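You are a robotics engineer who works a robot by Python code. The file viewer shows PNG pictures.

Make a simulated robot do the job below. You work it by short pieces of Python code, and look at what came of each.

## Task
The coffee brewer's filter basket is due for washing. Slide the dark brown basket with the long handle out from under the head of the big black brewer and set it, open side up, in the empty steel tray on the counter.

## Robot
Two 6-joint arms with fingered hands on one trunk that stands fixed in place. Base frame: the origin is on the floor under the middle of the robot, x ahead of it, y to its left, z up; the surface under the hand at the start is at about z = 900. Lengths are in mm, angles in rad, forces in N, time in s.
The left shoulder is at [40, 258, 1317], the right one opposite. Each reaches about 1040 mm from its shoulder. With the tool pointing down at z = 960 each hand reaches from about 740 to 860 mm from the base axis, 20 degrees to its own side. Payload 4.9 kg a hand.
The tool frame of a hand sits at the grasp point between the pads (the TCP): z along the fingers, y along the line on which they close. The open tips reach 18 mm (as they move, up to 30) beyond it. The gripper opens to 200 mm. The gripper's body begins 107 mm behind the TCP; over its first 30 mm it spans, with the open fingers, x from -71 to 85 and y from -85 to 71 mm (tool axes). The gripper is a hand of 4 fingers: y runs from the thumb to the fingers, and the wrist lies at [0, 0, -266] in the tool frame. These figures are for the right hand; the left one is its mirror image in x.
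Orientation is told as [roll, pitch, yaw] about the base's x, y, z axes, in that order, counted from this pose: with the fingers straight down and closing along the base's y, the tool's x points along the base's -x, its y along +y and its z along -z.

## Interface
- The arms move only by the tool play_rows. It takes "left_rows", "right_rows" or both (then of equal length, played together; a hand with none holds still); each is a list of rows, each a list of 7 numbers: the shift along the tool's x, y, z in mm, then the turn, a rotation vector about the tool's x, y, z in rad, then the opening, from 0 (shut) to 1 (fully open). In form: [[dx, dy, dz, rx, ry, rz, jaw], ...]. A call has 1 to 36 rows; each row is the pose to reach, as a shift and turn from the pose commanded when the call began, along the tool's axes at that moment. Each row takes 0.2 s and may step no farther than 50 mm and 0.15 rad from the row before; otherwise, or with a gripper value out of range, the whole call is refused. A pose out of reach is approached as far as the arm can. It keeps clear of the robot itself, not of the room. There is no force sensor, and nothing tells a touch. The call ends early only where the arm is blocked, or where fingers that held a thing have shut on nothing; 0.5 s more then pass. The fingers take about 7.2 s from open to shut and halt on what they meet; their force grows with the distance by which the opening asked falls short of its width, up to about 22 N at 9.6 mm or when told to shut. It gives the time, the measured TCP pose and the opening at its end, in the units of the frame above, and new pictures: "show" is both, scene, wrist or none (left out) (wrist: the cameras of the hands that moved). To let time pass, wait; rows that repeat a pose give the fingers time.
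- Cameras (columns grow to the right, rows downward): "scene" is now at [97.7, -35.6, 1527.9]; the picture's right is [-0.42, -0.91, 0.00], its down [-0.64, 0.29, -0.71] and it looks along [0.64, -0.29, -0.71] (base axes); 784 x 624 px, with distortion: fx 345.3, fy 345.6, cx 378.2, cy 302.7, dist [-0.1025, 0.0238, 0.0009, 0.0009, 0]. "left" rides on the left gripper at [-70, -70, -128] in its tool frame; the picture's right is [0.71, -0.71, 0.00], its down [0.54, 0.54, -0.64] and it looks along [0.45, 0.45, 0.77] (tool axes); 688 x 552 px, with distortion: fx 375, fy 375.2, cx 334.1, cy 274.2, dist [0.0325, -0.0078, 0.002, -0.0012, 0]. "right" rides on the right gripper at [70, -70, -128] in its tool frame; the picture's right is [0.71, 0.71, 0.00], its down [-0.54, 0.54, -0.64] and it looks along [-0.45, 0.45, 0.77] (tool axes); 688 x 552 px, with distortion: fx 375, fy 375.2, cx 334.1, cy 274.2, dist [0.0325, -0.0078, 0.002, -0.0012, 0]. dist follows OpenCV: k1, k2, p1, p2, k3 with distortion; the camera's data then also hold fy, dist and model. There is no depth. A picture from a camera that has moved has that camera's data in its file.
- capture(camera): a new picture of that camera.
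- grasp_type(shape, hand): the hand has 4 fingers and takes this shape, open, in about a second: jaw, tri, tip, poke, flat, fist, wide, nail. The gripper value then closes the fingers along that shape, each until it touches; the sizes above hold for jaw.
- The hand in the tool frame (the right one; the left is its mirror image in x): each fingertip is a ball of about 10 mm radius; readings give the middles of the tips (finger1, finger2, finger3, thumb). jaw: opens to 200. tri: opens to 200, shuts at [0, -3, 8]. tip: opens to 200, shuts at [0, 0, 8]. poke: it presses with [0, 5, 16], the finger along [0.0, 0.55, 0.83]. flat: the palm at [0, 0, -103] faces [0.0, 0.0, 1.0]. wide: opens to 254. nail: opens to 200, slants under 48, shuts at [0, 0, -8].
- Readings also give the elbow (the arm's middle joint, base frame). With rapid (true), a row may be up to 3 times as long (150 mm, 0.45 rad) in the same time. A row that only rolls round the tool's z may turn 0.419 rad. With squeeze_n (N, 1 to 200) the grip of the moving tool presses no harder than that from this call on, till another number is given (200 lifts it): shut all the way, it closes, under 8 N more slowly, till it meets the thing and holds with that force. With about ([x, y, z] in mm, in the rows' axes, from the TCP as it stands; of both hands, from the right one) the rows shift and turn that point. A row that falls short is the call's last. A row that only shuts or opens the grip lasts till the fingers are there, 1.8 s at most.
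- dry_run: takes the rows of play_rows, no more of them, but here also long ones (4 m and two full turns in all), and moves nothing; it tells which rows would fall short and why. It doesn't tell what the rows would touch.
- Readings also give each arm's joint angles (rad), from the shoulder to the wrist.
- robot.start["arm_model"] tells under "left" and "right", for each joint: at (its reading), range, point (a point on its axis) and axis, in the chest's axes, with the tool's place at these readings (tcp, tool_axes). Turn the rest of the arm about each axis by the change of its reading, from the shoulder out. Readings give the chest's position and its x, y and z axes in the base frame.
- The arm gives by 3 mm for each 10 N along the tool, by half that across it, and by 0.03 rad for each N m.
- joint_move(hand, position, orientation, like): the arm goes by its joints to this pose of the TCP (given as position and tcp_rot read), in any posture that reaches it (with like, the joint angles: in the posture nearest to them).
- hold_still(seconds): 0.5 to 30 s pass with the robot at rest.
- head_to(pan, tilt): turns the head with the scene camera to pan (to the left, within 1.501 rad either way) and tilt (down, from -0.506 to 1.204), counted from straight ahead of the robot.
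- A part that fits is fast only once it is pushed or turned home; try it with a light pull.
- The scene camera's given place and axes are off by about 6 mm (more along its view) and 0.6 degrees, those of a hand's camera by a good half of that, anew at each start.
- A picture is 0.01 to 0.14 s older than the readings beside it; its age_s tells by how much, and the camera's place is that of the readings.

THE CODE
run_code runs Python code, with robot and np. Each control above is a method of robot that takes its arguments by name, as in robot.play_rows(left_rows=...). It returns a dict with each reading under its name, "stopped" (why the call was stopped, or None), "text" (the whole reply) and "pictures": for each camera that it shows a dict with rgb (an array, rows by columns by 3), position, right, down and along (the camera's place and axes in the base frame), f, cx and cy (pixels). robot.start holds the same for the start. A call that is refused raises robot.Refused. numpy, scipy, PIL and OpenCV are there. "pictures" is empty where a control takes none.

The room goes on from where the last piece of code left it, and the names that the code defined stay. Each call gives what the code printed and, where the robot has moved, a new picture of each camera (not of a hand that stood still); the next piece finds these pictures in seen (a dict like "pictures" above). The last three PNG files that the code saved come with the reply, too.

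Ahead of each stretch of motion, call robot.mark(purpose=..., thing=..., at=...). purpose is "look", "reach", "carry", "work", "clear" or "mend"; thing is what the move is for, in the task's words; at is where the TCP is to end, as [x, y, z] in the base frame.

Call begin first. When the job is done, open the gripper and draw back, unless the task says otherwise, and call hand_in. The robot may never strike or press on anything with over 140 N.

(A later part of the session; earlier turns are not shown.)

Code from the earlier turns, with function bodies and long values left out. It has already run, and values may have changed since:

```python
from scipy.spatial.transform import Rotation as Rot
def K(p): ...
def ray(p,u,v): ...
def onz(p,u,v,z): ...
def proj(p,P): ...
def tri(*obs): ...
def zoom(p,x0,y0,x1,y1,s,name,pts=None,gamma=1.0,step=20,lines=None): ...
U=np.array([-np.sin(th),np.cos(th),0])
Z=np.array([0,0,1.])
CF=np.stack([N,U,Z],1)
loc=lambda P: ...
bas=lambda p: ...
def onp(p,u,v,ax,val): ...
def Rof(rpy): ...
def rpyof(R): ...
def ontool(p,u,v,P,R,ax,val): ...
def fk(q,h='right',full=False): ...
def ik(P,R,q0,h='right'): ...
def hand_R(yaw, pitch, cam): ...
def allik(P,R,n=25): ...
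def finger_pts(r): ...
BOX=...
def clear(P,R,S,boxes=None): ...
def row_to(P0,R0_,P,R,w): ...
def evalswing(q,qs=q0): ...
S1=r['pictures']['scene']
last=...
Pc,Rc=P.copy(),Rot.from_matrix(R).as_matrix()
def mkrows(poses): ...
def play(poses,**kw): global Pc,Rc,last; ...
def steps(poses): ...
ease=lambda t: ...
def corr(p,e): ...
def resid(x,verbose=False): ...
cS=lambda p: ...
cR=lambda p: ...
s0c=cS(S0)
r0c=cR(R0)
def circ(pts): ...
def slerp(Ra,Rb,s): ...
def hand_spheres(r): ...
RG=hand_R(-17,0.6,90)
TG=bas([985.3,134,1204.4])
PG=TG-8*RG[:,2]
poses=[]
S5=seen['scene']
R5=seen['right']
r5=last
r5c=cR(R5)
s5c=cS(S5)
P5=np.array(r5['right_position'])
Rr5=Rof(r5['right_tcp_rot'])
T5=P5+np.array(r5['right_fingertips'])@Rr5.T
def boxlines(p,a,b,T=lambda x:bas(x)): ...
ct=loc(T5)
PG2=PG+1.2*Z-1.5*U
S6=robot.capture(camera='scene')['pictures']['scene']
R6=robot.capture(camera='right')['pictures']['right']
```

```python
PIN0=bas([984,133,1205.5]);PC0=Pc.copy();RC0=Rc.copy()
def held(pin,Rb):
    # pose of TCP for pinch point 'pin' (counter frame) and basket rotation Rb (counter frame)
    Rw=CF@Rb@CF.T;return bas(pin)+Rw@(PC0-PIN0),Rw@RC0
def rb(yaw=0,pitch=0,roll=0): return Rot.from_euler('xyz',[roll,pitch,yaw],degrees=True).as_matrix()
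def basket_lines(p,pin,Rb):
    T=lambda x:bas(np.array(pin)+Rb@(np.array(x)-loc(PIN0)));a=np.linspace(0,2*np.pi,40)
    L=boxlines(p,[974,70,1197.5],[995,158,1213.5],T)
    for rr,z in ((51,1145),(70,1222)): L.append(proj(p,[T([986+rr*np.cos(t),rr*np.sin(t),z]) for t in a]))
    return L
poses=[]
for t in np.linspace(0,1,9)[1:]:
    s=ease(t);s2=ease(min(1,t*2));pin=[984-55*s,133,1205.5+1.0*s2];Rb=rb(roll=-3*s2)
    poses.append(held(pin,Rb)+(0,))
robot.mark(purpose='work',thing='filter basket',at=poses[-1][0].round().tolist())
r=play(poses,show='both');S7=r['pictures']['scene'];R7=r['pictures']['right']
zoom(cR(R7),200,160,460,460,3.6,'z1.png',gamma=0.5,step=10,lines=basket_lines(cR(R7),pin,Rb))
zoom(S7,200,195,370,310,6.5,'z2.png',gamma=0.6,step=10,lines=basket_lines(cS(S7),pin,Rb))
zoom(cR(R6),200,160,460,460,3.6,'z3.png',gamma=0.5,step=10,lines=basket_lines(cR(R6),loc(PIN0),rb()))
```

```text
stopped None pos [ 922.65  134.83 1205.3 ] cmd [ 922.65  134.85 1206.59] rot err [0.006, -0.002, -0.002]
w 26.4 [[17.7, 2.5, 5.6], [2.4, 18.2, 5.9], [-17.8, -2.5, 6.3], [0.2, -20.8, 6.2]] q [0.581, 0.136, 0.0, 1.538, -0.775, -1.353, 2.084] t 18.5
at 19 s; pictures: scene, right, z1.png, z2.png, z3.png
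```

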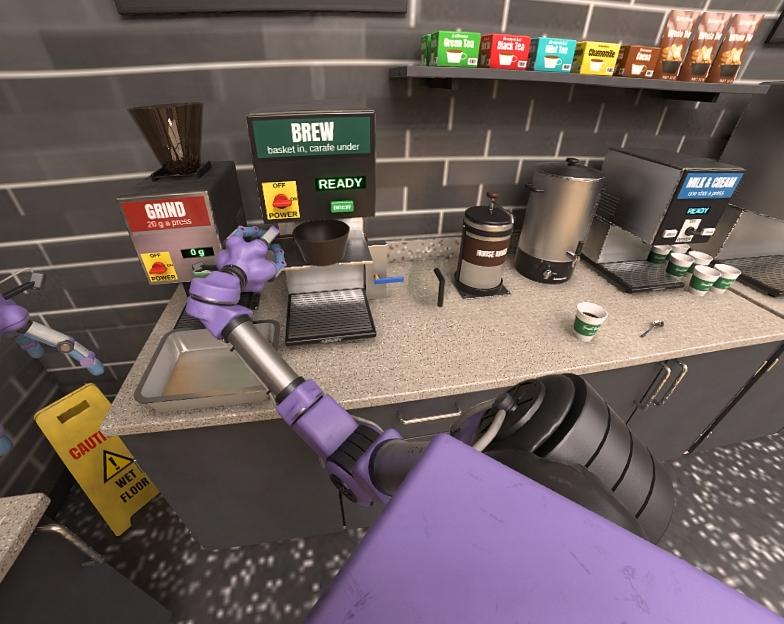

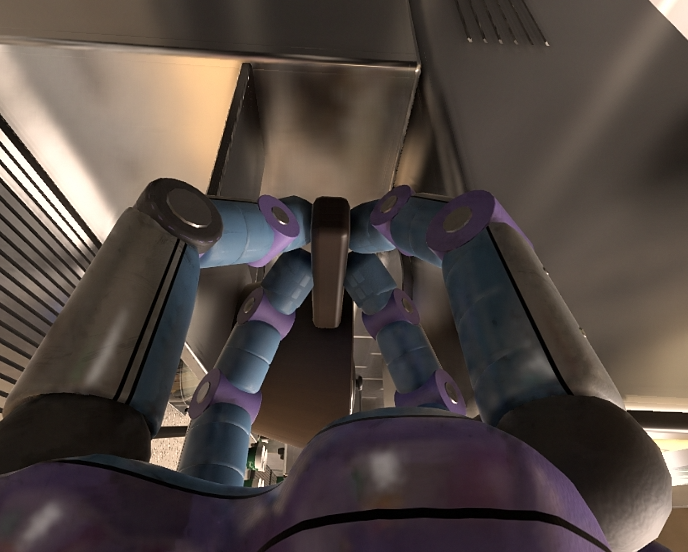

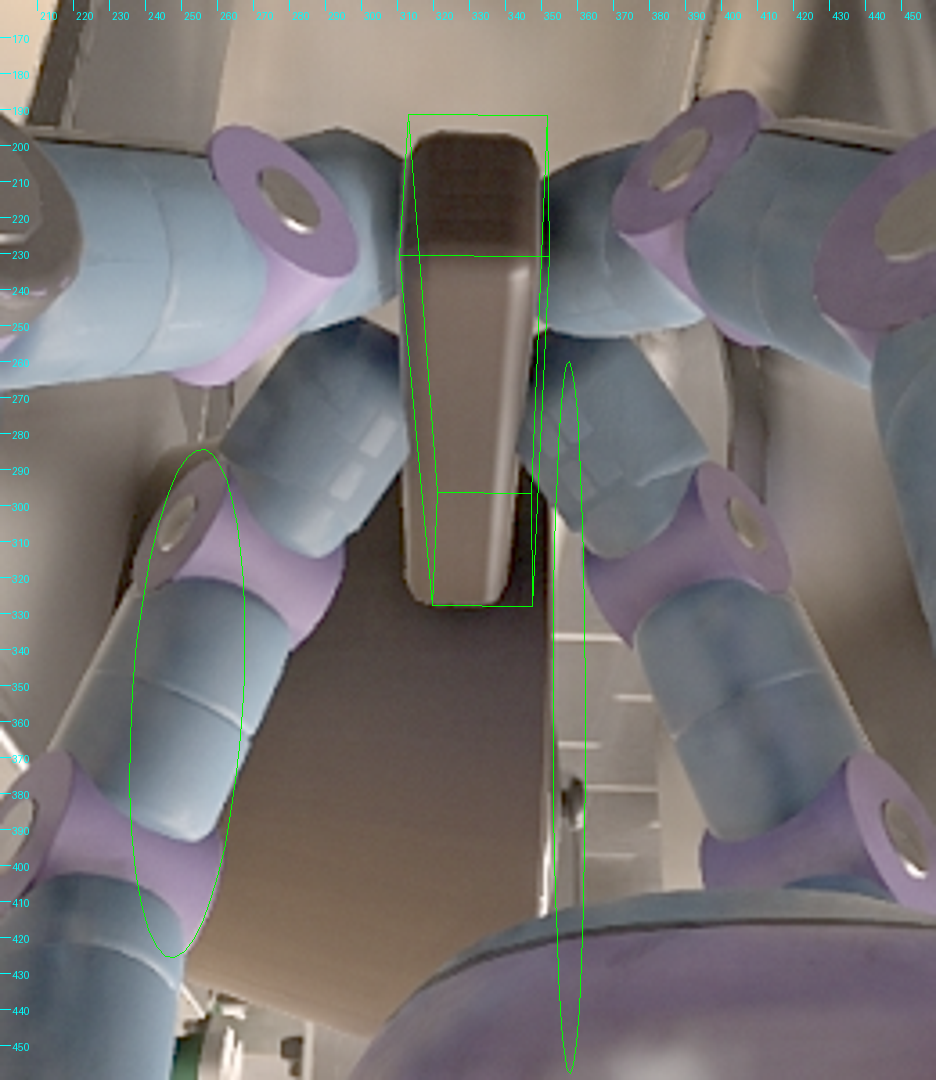

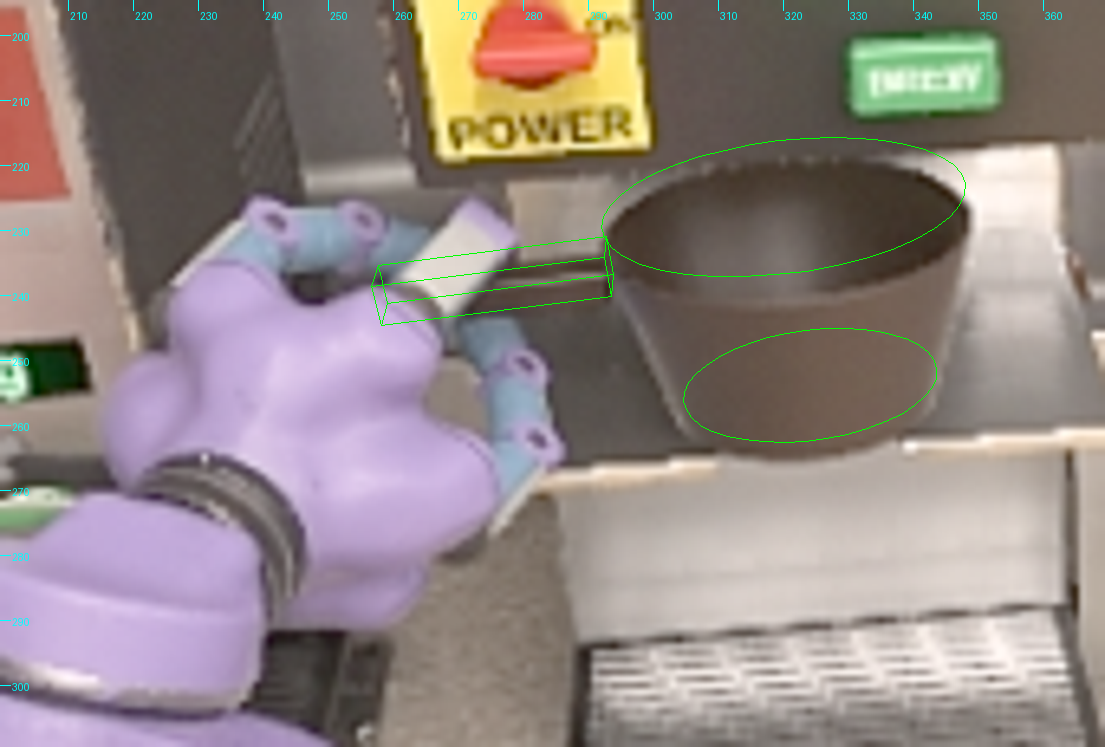

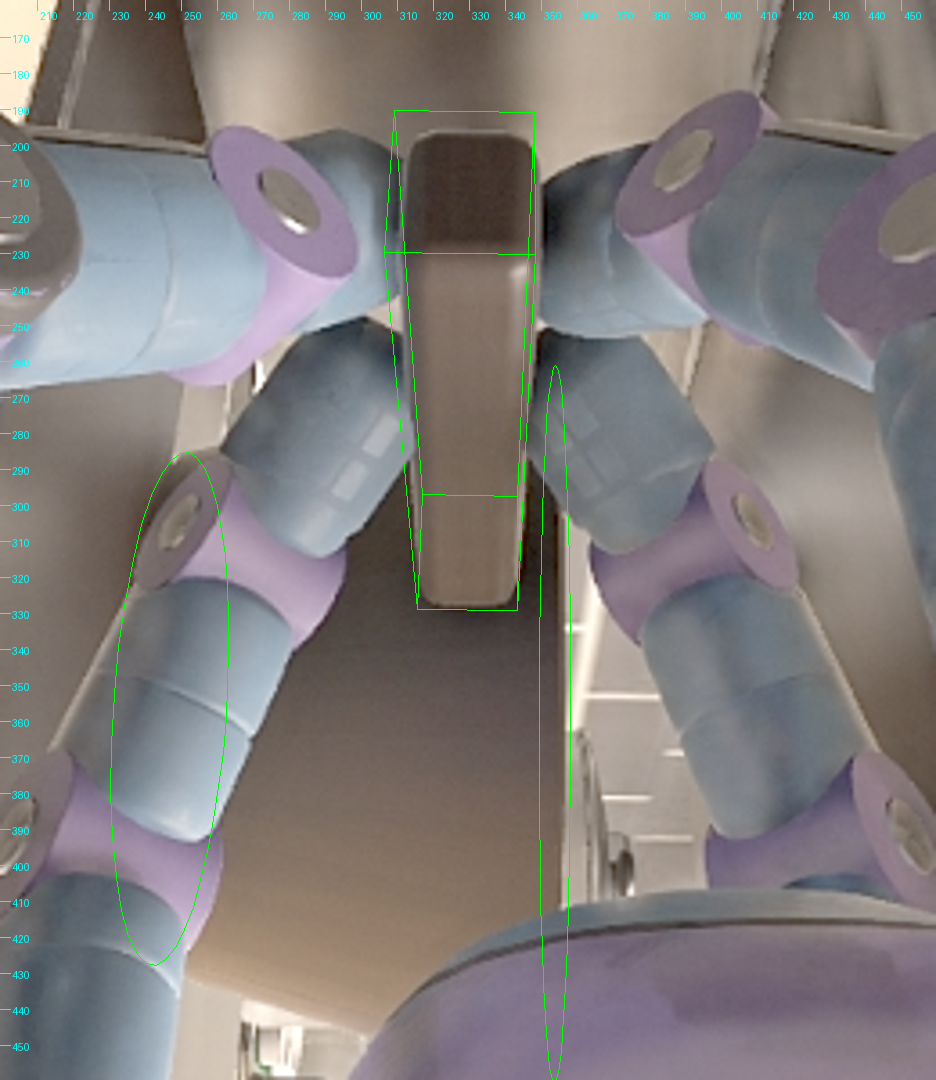

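```python
poses=[]
for t in np.linspace(0,1,6)[1:]:
    s=ease(t);pin=[929-13*s,133,1206.5+1.0*s];Rb=rb(roll=-3-7*s)
    poses.append(held(pin,Rb)+(0,));c=clear(*poses[-1][:2],hand_spheres(20));print(c['head'],c['knob'],end=' | ')
robot.mark(purpose='work',thing='filter basket',at=poses[-1][0].round().tolist())
r=play(poses,show='both');S8=r['pictures']['scene'];R8=r['pictures']['right']
zoom(cR(R8),200,160,460,460,3.6,'z1.png',gamma=0.5,step=10,lines=basket_lines(cR(R8),pin,rb()))
zoom(S8,200,195,370,310,6.5,'z2.png',gamma=0.6,step=10,lines=basket_lines(cS(S8),pin,rb()))
```

```text
3 40 | 2 39 | 1 38 | 1 38 | 1 38 | stopped None pos [ 910.2   134.13 1206.6 ] cmd [ 909.65  134.84 1207.36] rot err [0.005, -0.004, -0.001]
w 26.1 [[17.7, 2.5, 5.6], [2.4, 18.2, 5.9], [-19.4, -1.3, 5.9], [0.2, -20.8, 6.2]] q [0.546, 0.12, 0.0, 1.573, -0.833, -1.33, 1.976] t 20.0
at 20 s; pictures: scene, right, z1.png, z2.png
```

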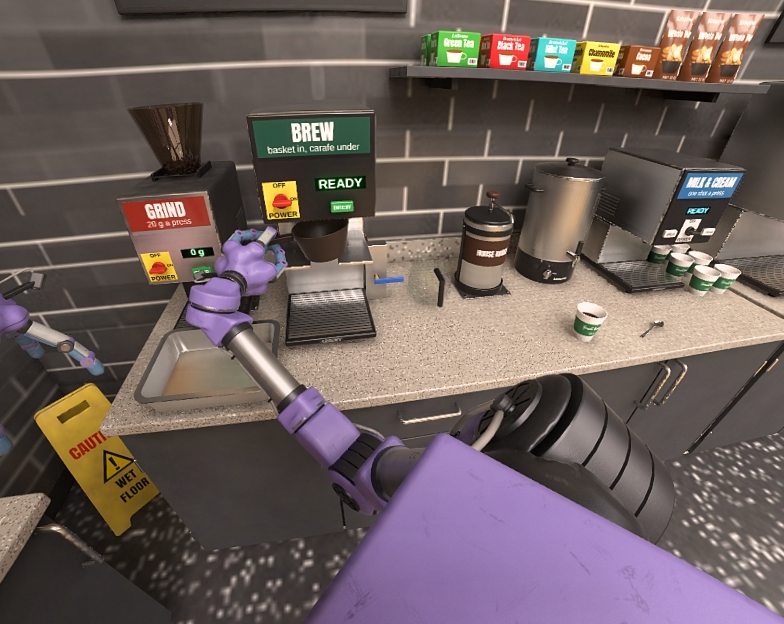

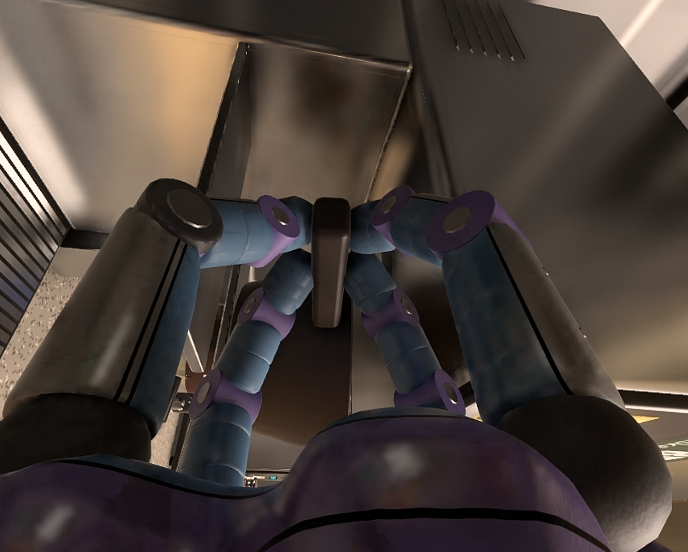

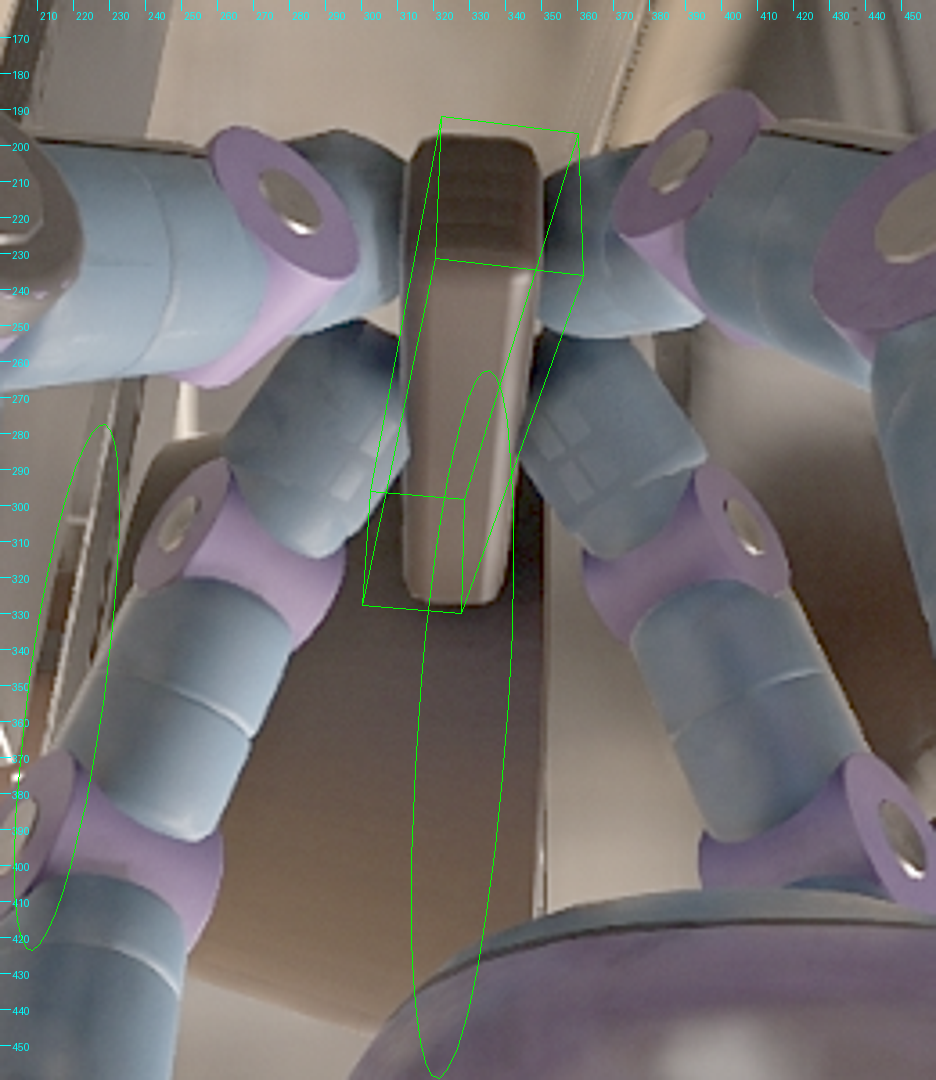

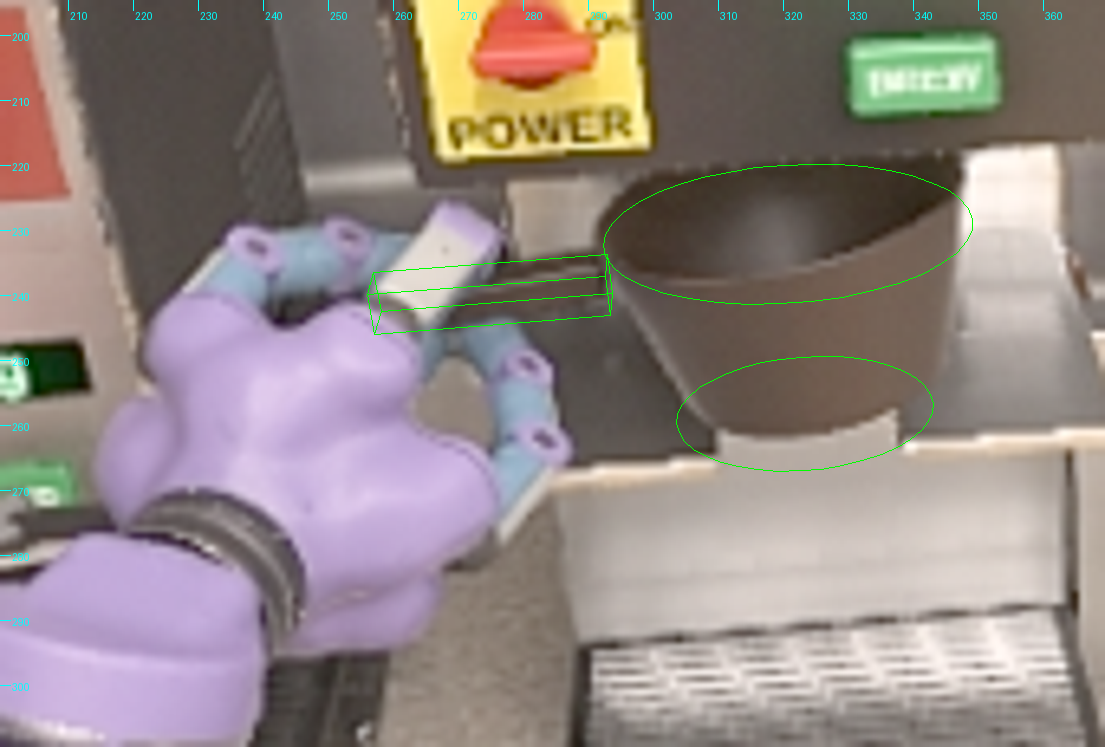

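```python
def rrect(n0,n1,u0,u1,rad,z):
    o=[]
    for cx,cy,a0 in ((n1-rad,u1-rad,0),(n0+rad,u1-rad,90),(n0+rad,u0+rad,180),(n1-rad,u0+rad,270)):
        for a in np.radians(np.linspace(a0,a0+90,6)): o.append([cx+rad*np.cos(a),cy+rad*np.sin(a),z])
    o.append(o[0]);o=np.array(o);out=[]
    for a,b in zip(o[:-1],o[1:]):
        k=max(1,int(np.linalg.norm(b-a)/4));out+=[a+(b-a)*i/k for i in range(k)]
    return np.array(out+[o[0]])
TR=[rrect(662,924,143,455,28,959),rrect(675,911,156,442,16,959),rrect(686,899,168,430,10,903)]
s7c=cS(S7)
zoom(s0c,290,200,450,325,7,'z1.png',gamma=0.8,step=10,lines=[proj(s0c,bas(t)) for t in TR])
zoom(r0c,250,220,520,430,4,'z2.png',gamma=0.8,step=10,lines=[proj(r0c,bas(t)) for t in TR])
zoom(cS(S1),120,305,295,425,6.5,'z3.png',gamma=0.8,step=10,lines=[proj(cS(S1),bas(t)) for t in TR])
```

```text
at 20 s; pictures: z1.png, z2.png, z3.png
```

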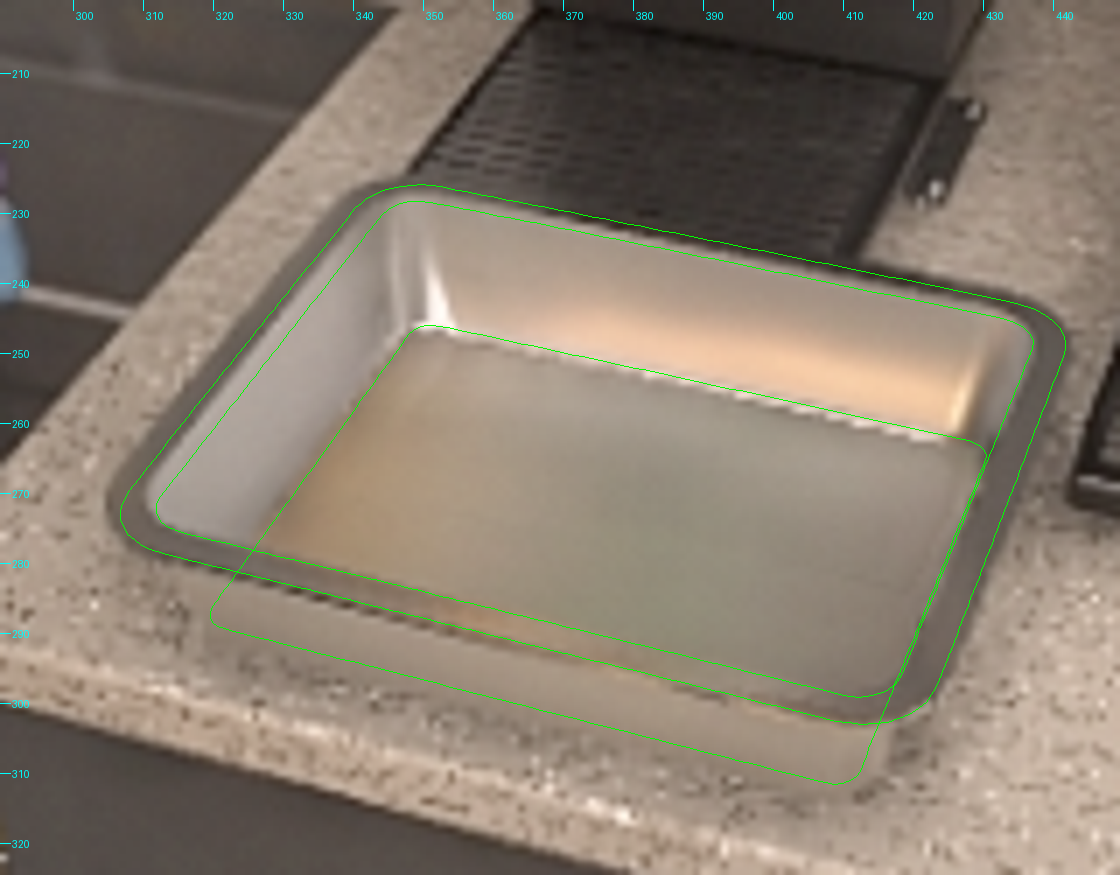

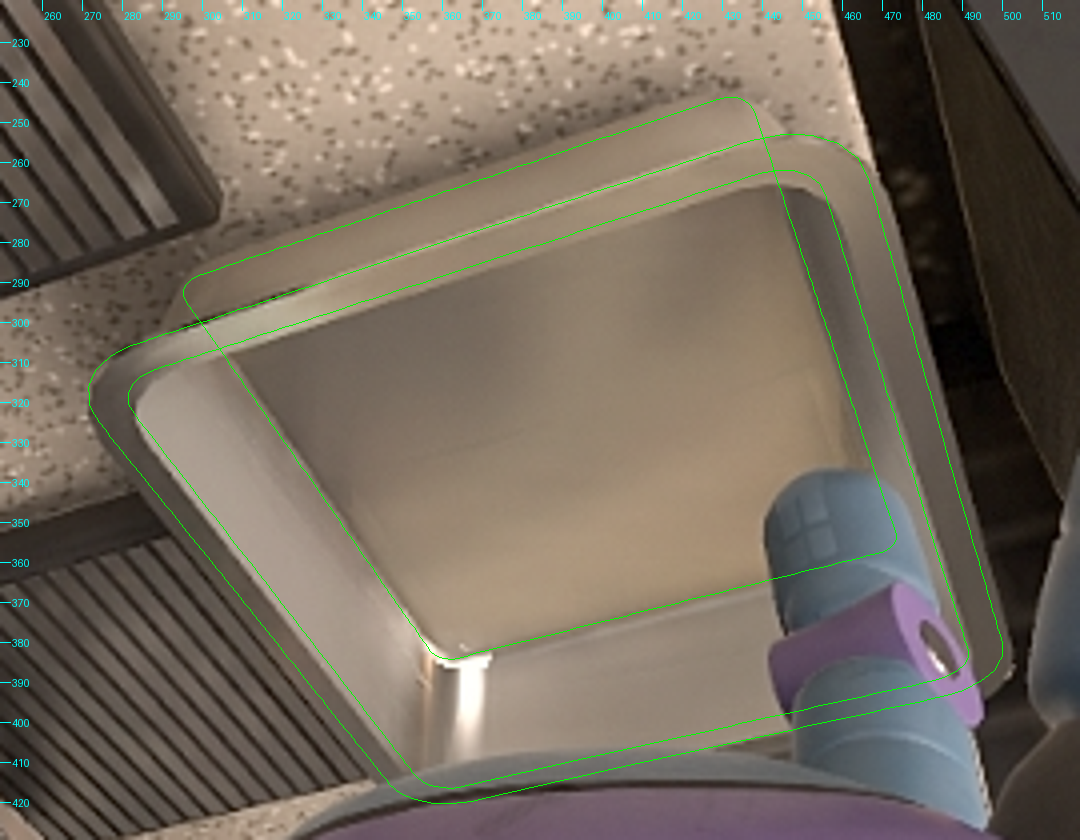

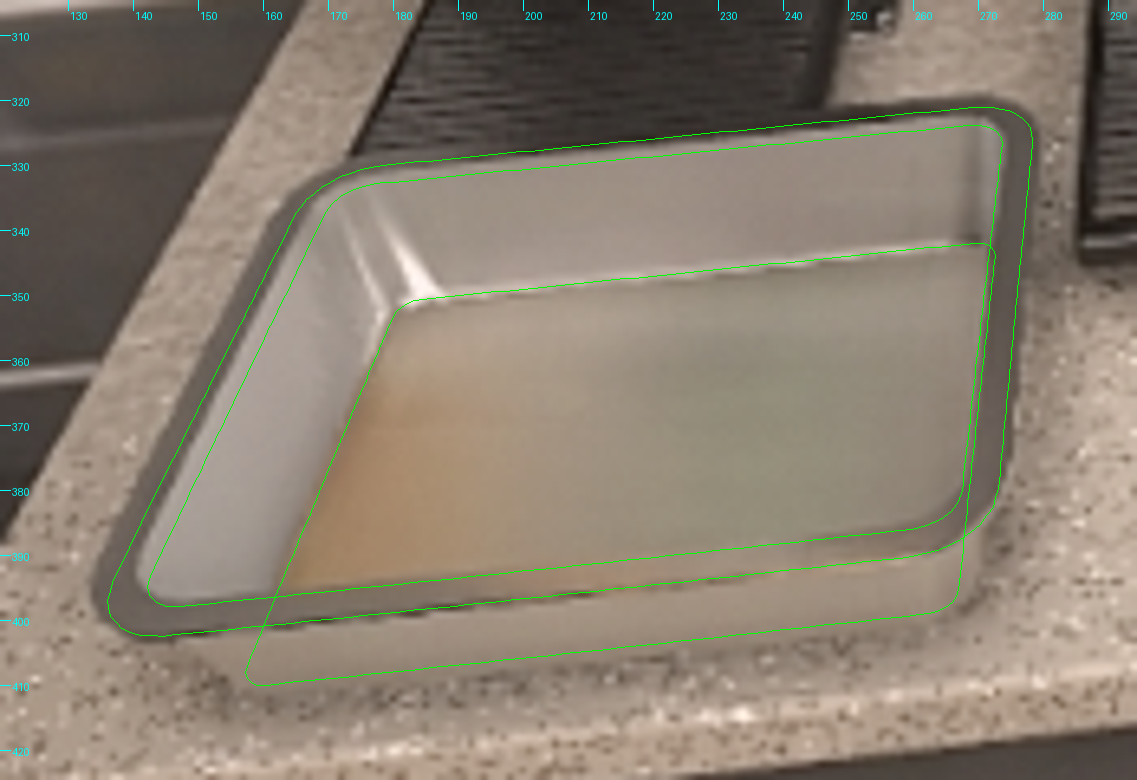

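```python
from scipy.spatial import cKDTree
TP=[rrect(661+k,926-k,142+k,460-k,30-k,961) for k in (0,4,8,12,15)]+[rrect(676+11*s,911-12*s,157+11*s,444-13*s,15,961-58*s) for s in np.linspace(0,1,16)]
TREE=cKDTree(np.concatenate(TP))
def trayclear(P,R,S):
    C=loc(P+S[:,:3]@R.T);d=np.minimum(TREE.query(C)[0],np.where(C[:,0]>640,C[:,2]-903,999))-S[:,3];i=d.argmin();return round(float(d[i]),1),S[i,:3].round().tolist()
a_=np.linspace(0,2*np.pi,48,endpoint=False)
BC=np.array([986,0,1145.])-loc(PIN0)   # bottom centre from the pinch
BP=np.concatenate([BC+np.stack([(52+19*s)*np.cos(a_),(52+19*s)*np.sin(a_),77*s+0*a_],1) for s in np.linspace(0,1,12)])
SAG=3.2
def landing(nc,uc,psi,pit,rol):
    Rb=rb(psi,pit,rol);B=BP@Rb.T;i=B[:48,2].argmin()
    contact=np.array([nc,uc,903])+rb(psi)@(BP[i]-BC)
    pin=contact-B[i];return pin,Rb
def handpose(pin,Rb): return held(pin,Rb@rb(roll=-SAG))
qq=np.array(last['right_joint angles']);HC=hand_spheres(21);HO=hand_spheres(32)
for nc,uc,psi,pit,rol in [(815,245,40,8,17),(815,245,45,8,17),(820,240,45,8,17),(820,240,42,10,16),(818,238,42,12,14),(818,238,45,12,15),(815,236,42,15,12),(820,242,48,6,20)]:
    pin_,Rb_=landing(nc,uc,psi,pit,rol);P_,R_=handpose(pin_,Rb_);q,e=ik(P_,R_,[.3,-.1,0,1.6,-.6,-.8,1.9])
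    print((nc,uc,psi,pit,rol),pin_.round(),'basket',TREE.query(pin_+BP@Rb_.T)[0].min().round(1),trayclear(P_,R_,HO),q,round(e,1))
```

```text
(815, 245, 40, 8, 17) [ 756.  336. 1016.] basket 8.0 (12.3, [-63.0, 0.0, -74.0]) [ 0.19 -0.2   0.    1.74 -0.55 -0.77  1.7 ] 0.0
(815, 245, 45, 8, 17) [ 749.  331. 1016.] basket 7.1 (11.6, [-63.0, 0.0, -74.0]) [ 0.15 -0.14  0.    1.8  -0.37 -0.74  1.56] 0.0
(820, 240, 45, 8, 17) [ 754.  326. 1016.] basket 3.9 (14.0, [-60.0, 0.0, -87.0]) [ 0.15 -0.12  0.    1.8  -0.35 -0.75  1.56] 0.0
(820, 240, 42, 10, 16) [ 759.  333. 1013.] basket 3.5 (14.3, [0.0, -68.0, -48.0]) [ 0.2  -0.16  0.    1.76 -0.44 -0.8   1.61] 0.0
(818, 238, 42, 12, 14) [ 757.  335. 1009.] basket 4.3 (8.5, [0.0, -68.0, -48.0]) [ 0.2  -0.17  0.    1.75 -0.43 -0.83  1.57] 0.0
(818, 238, 45, 12, 15) [ 754.  331. 1011.] basket 3.4 (12.4, [0.0, -68.0, -48.0]) [ 0.18 -0.14  0.    1.79 -0.31 -0.83  1.5 ] 0.0
(815, 236, 42, 15, 12) [ 754.  339. 1004.] basket 5.7 (4.4, [0.0, -68.0, -48.0]) [ 0.22 -0.19  0.    1.75 -0.4  -0.88  1.51] 0.0
(820, 242, 48, 6, 20) [ 752.  318. 1023.] basket 2.5 (18.1, [-60.0, 0.0, -87.0]) [ 0.13 -0.06  0.    1.85 -0.22 -0.73  1.55] 0.0
at 20 s; pictures: none, as the robot has not moved
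```

```python
from scipy.interpolate import PchipInterpolator
LAND=(812,250,47,9,16.5);pinL,RbL=landing(*LAND);print(pinL,TREE.query(pinL+BP@RbL.T)[0].min(),trayclear(*handpose(pinL,RbL),HO))
W=np.array([[916,133,1207.5,0,0,-10+SAG],[865,133,1207.5,0,0,-5],[812,137,1208,3,0,-3.5],[752,205,1200,24,0,0],[742,300,1145,42,1,1],[pinL[0],pinL[1],1070,47,4,6]])
sp=PchipInterpolator([0,.15,.3,.55,.8,1],W)
poses=[];qq=np.array(last['right_joint angles'])
for t in np.linspace(0,1,25)[1:]:
    x=sp(ease(t));pin=x[:3];Rb=rb(*x[3:]);P_,R_=handpose(pin,Rb);poses.append((P_,R_,0))
    c=clear(P_,R_,HC);k=min(c,key=c.get);cb=clear(bas(pin),CF@Rb,np.c_[BP,np.zeros(len(BP))]);kb=min(cb,key=cb.get);qq,e=ik(P_,R_,qq)
    print(x.round(),k,c[k],'basket',kb,cb[kb],qq)
print(steps(poses))
print(robot.dry_run(right_rows=mkrows(poses+[handpose(pinL,RbL)+(0,)]))['text'])
```

```text
[ 743.11  335.2  1014.62] 9.391097327496935 (11.1, [-63.0, 0.0, -74.0])
[ 914.  133. 1208.    0.    0.   -7.] head 1 basket shelf 12 [ 0.54  0.12  0.    1.58 -0.84 -1.33  1.97]
[ 909.  133. 1208.    0.    0.   -7.] head 3 basket shelf 12 [ 0.53  0.11  0.    1.6  -0.84 -1.33  1.97]
[ 902.  133. 1208.    0.    0.   -6.] head 6 basket shelf 11 [ 0.52  0.1   0.    1.62 -0.84 -1.34  1.96]
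[ 891.  133. 1208.    0.    0.   -6.] head 10 basket shelf 11 [ 0.5   0.08  0.    1.65 -0.85 -1.35  1.96]
[ 878.  133. 1208.    0.    0.   -5.] head 14 basket shelf 10 [ 0.48  0.06  0.    1.69 -0.86 -1.35  1.95]
[ 863.  133. 1208.    0.    0.   -5.] head 20 basket shelf 10 [ 0.46  0.03  0.    1.73 -0.88 -1.36  1.94]
[ 845.  134. 1208.    1.    0.   -4.] head 31 basket shelf 10 [ 0.42 -0.    0.    1.78 -0.9  -1.35  1.92]
[ 825.  135. 1208.    2.    0.   -4.] head 43 basket shelf 12 [ 0.39 -0.04  0.    1.84 -0.91 -1.33  1.89]
[ 807.  138. 1208.    4.    0.   -3.] head 55 basket shelf 20 [ 0.35 -0.09  0.    1.9  -0.93 -1.29  1.85]
[ 789.  149. 1207.    8.    0.   -2.] head 70 basket shelf 27 [ 0.3  -0.13  0.    1.97 -0.92 -1.22  1.78]
[ 772.  167. 1205.   13.    0.   -1.] head 87 basket shelf 31 [ 0.25 -0.18  0.    2.03 -0.89 -1.12  1.69]
[ 758.  188. 1203.   20.    0.   -0.] lefthand 83 basket shelf 29 [ 0.21 -0.22  0.    2.08 -0.81 -1.03  1.58]
[ 751.  209. 1199.   25.    0.    0.] lefthand 76 basket shelf 24 [ 0.19 -0.22  0.    2.1  -0.73 -0.96  1.5 ]
[ 747.  233. 1191.   30.    0.    0.] lefthand 66 basket shelf 15 [ 0.18 -0.22  0.    2.09 -0.64 -0.9   1.43]
[ 744.  259. 1177.   35.    0.    0.] lefthand 55 basket shelf 11 [ 0.17 -0.21  0.    2.06 -0.56 -0.84  1.37]
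[ 743.  282. 1162.   39.    1.    1.] lefthand 44 basket shelf 17 [ 0.17 -0.2   0.    2.03 -0.5  -0.78  1.32]
[ 742.  299. 1147.   42.    1.    1.] lefthand 35 basket shelf 26 [ 0.16 -0.19  0.    1.99 -0.46 -0.74  1.29]
[ 742.  310. 1132.   44.    1.    2.] lefthand 30 basket grinder 28 [ 0.16 -0.18  0.    1.96 -0.43 -0.71  1.28]
[ 742.  319. 1116.   45.    2.    3.] lefthand 27 basket grinder 22 [ 0.16 -0.17  0.    1.93 -0.41 -0.69  1.28]
[ 742.  326. 1101.   46.    3.    4.] lefthand 28 basket grinder 19 [ 0.16 -0.17  0.    1.91 -0.4  -0.67  1.29]
[ 743.  330. 1089.   47.    3.    5.] lefthand 32 basket grinder 21 [ 0.15 -0.16  0.    1.89 -0.39 -0.66  1.3 ]
[ 743.  333. 1079.   47.    4.    5.] lefthand 36 basket grinder 30 [ 0.15 -0.16  0.    1.87 -0.39 -0.65  1.31]
[ 743.  335. 1072.   47.    4.    6.] lefthand 39 basket tray 32 [ 0.15 -0.16  0.    1.86 -0.39 -0.65  1.32]
[ 743.  335. 1070.   47.    4.    6.] lefthand 40 basket tray 29 [ 0.15 -0.16  0.    1.86 -0.39 -0.65  1.33]
(np.float64(28.625186193771114), 0.11072953519042038)
right hand would fall short: row 11, 12, 13, 14, 15, 16, 17, 18, 19, 20, 21, 22, 23, 24, 25 (row 11: the arm would meet the robot's body; short by 12.0 mm and 0.052 rad; another posture of the arm reaches the last pose)
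right fingertips at the last pose, as now bent (base frame): [[771.0, -272.0, 1031.0], [765.0, -293.0, 1026.0], [759.0, -287.0, 998.0], [767.0, -263.0, 1004.0]]
at 20 s; pictures: scene
```

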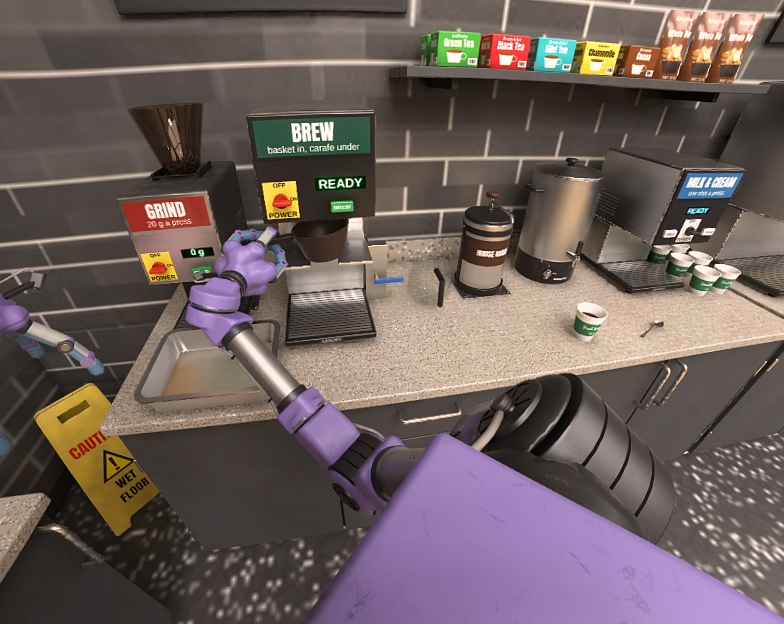

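```python
LAND=(812,248,53,8,17);pinL,RbL=landing(*LAND);print(pinL,TREE.query(pinL+BP@RbL.T)[0].min(),trayclear(*handpose(pinL,RbL),HO),ik(*handpose(pinL,RbL),qq)[0])
AX=np.array([BC[0],BC[1],0])  # basket axis at handle height, from the pinch
def wp(pin,y,p,r_): return list(np.array(pin)+rb(y,p,r_)@AX)+[y,p,r_]
W=np.array([wp([916,133,1207.5],0,0,-10+SAG),wp([866,133,1207.5],0,0,-5),[822,8,1216,7,0,-3.5],[808,55,1195,26,0,0],[806,150,1140,44,1,1],wp([pinL[0]-8,pinL[1],1066],55,4,7)])
sp=PchipInterpolator([0,.13,.28,.5,.75,1],W)
poses=[];qq=np.array(last['right_joint angles'])
for t in np.linspace(0,1,26)[1:]:
    x=sp(ease(t));Rb=rb(*x[3:]);pin=x[:3]-Rb@AX;P_,R_=handpose(pin,Rb);poses.append((P_,R_,0))
    c=clear(P_,R_,HC);k=min(c,key=c.get);cb=clear(bas(pin),CF@Rb,np.c_[BP,np.zeros(len(BP))]);kb=min(cb,key=cb.get);qq,e=ik(P_,R_,qq)
    print(x.round(),pin.round(),k,c[k],'basket',kb,cb[kb],qq)
print(steps(poses))
print(robot.dry_run(right_rows=mkrows(poses+[handpose(pinL,RbL)+(0,)]))['text'])
```

```text
[ 734.43  323.52 1015.76] 8.94241986213346 (10.4, [-63.0, 0.0, -74.0]) [ 0.09 -0.05  0.    1.88 -0.07 -0.73  1.36]
[ 916.    1. 1223.    0.    0.   -7.] [ 914.  133. 1207.] head 1 basket shelf 12 [ 0.54  0.12  0.    1.58 -0.84 -1.33  1.97]
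[ 910.    1. 1223.    0.    0.   -7.] [ 908.  133. 1207.] head 3 basket shelf 12 [ 0.53  0.11  0.    1.6  -0.84 -1.33  1.96]
[ 902.    1. 1222.    0.    0.   -6.] [ 900.  133. 1207.] head 6 basket shelf 11 [ 0.52  0.09  0.    1.62 -0.84 -1.34  1.96]
[ 890.    1. 1221.    0.    0.   -6.] [ 888.  133. 1207.] head 10 basket shelf 10 [ 0.5   0.08  0.    1.66 -0.85 -1.35  1.95]
[ 877.    1. 1220.    0.    0.   -5.] [ 875.  133. 1207.] head 16 basket shelf 10 [ 0.48  0.05  0.    1.69 -0.86 -1.36  1.95]
[ 863.    1. 1219.    0.    0.   -5.] [ 860.  133. 1208.] head 22 basket shelf 10 [ 0.45  0.03  0.    1.73 -0.88 -1.36  1.94]
[ 846.    2. 1218.    2.    0.   -4.] [ 840.  135. 1208.] head 34 basket shelf 10 [ 0.41 -0.01  0.    1.81 -0.89 -1.34  1.9 ]
[ 829.    5. 1217.    5.    0.   -4.] [ 817.  137. 1208.] head 48 basket shelf 13 [ 0.35 -0.05  0.    1.9  -0.89 -1.29  1.84]
[ 820.    9. 1215.    8.    0.   -3.] [ 800.  141. 1208.] head 60 basket shelf 18 [ 0.3  -0.07  0.    1.97 -0.86 -1.24  1.78]
[ 815.   18. 1212.   12.    0.   -2.] [ 784.  147. 1206.] head 73 basket shelf 21 [ 0.25 -0.09  0.    2.04 -0.81 -1.17  1.71]
[ 811.   31. 1206.   18.    0.   -1.] [ 768.  157. 1203.] head 88 basket shelf 23 [ 0.19 -0.11  0.    2.11 -0.74 -1.11  1.63]
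[ 809.   47. 1199.   23.    0.   -0.] [ 754.  168. 1198.] head 104 basket shelf 24 [ 0.14 -0.11  0.    2.17 -0.64 -1.04  1.56]
[ 808.   64. 1191.   28.    0.    0.] [ 743.  180. 1191.] lefthand 115 basket shelf 23 [ 0.1  -0.1   0.    2.2  -0.56 -0.99  1.49]
[ 807.   85. 1180.   33.    0.    0.] [ 733.  195. 1181.] lefthand 113 basket shelf 22 [ 0.06 -0.1   0.    2.21 -0.48 -0.93  1.43]
[ 806.  108. 1167.   37.    0.    1.] [ 724.  213. 1168.] lefthand 108 basket shelf 19 [ 0.03 -0.09  0.    2.21 -0.41 -0.87  1.37]
[ 806.  132. 1152.   41.    1.    1.] [ 717.  230. 1154.] lefthand 102 basket shelf 16 [ 0.02 -0.09  0.    2.2  -0.35 -0.81  1.31]
[ 806.  153. 1138.   44.    1.    1.] [ 712.  247. 1140.] lefthand 95 basket shelf 17 [ 0.   -0.1   0.    2.17 -0.3  -0.76  1.25]
[ 808.  173. 1123.   47.    1.    2.] [ 710.  262. 1127.] lefthand 89 basket shelf 22 [ 0.   -0.09  0.    2.14 -0.25 -0.73  1.21]
[ 812.  191. 1107.   49.    2.    3.] [ 711.  276. 1113.] lefthand 83 basket shelf 34 [ 0.01 -0.08  0.    2.11 -0.2  -0.7   1.19]
[ 818.  207. 1092.   51.    2.    4.] [ 713.  289. 1101.] lefthand 78 basket grinder 46 [ 0.03 -0.07  0.    2.07 -0.15 -0.68  1.18]
[ 823.  221. 1078.   53.    3.    5.] [ 717.  300. 1089.] lefthand 71 basket grinder 38 [ 0.04 -0.06  0.    2.03 -0.12 -0.67  1.16]
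[ 828.  233. 1066.   54.    3.    6.] [ 721.  310. 1080.] lefthand 64 basket grinder 38 [ 0.06 -0.05  0.    1.99 -0.09 -0.66  1.16]
[ 832.  241. 1057.   54.    4.    6.] [ 724.  317. 1072.] lefthand 60 basket tray 31 [ 0.07 -0.05  0.    1.97 -0.07 -0.65  1.15]
[ 834.  247. 1052.   55.    4.    7.] [ 726.  322. 1068.] tray 57 basket tray 25 [ 0.08 -0.05  0.    1.95 -0.06 -0.65  1.15]
[ 835.  249. 1050.   55.    4.    7.] [ 726.  324. 1066.] tray 55 basket tray 23 [ 0.08 -0.05  0.    1.94 -0.06 -0.64  1.15]
(np.float64(23.170204380842875), 0.09842941681676612)
every row is in reach
right fingertips at the last pose, as now bent (base frame): [[756.0, -274.0, 1032.0], [752.0, -295.0, 1027.0], [746.0, -290.0, 999.0], [751.0, -265.0, 1005.0]]
at 20 s; pictures: scene
```

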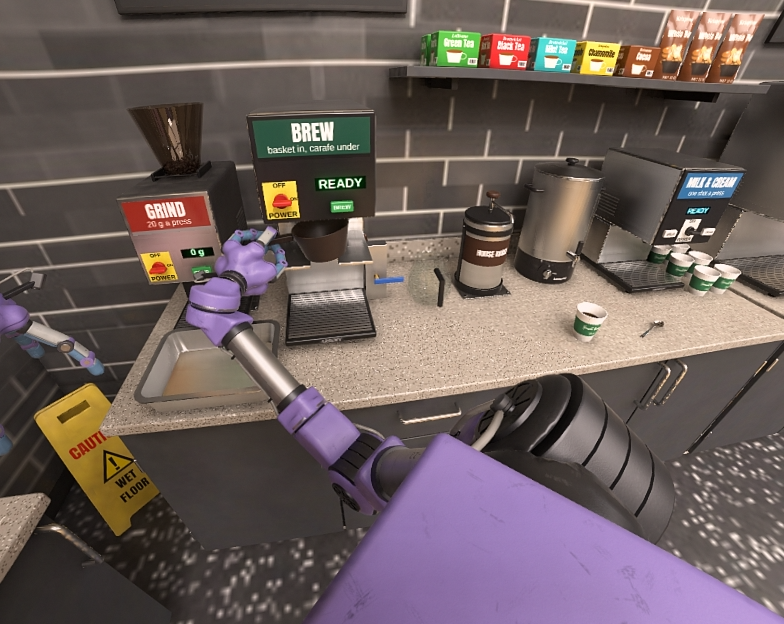

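```python
robot.mark(purpose='carry',thing='filter basket',at=poses[-1][0].round().tolist())
r=play(poses,show='both');S9=r['pictures']['scene'];R9=r['pictures']['right'];pin9,Rb9,x9=pin.copy(),Rb.copy(),x.copy()
TR=[rrect(661,926,142,460,30,961),rrect(676,911,157,444,16,961),rrect(687,899,168,431,10,903)]
zoom(cR(R9),0,0,688,552,1.6,'z1.png',gamma=0.6,step=50,lines=basket_lines(cR(R9),pin,Rb))
zoom(S9,110,270,310,440,6,'z2.png',gamma=0.6,step=10,lines=basket_lines(cS(S9),pin,Rb))
```

```text
stopped None pos [ 720.82  319.03 1064.9 ] cmd [ 721.32  319.4  1066.75] rot err [0.004, -0.005, -0.006]
w 26.2 [[17.7, 2.5, 5.6], [1.7, 18.3, 6.1], [-19.0, -2.8, 6.5], [-0.9, -19.2, 6.0]] q [0.082, -0.049, 0.0, 1.937, -0.072, -0.635, 1.159] t 25.5
at 25 s; pictures: scene, right, z1.png, z2.png
```

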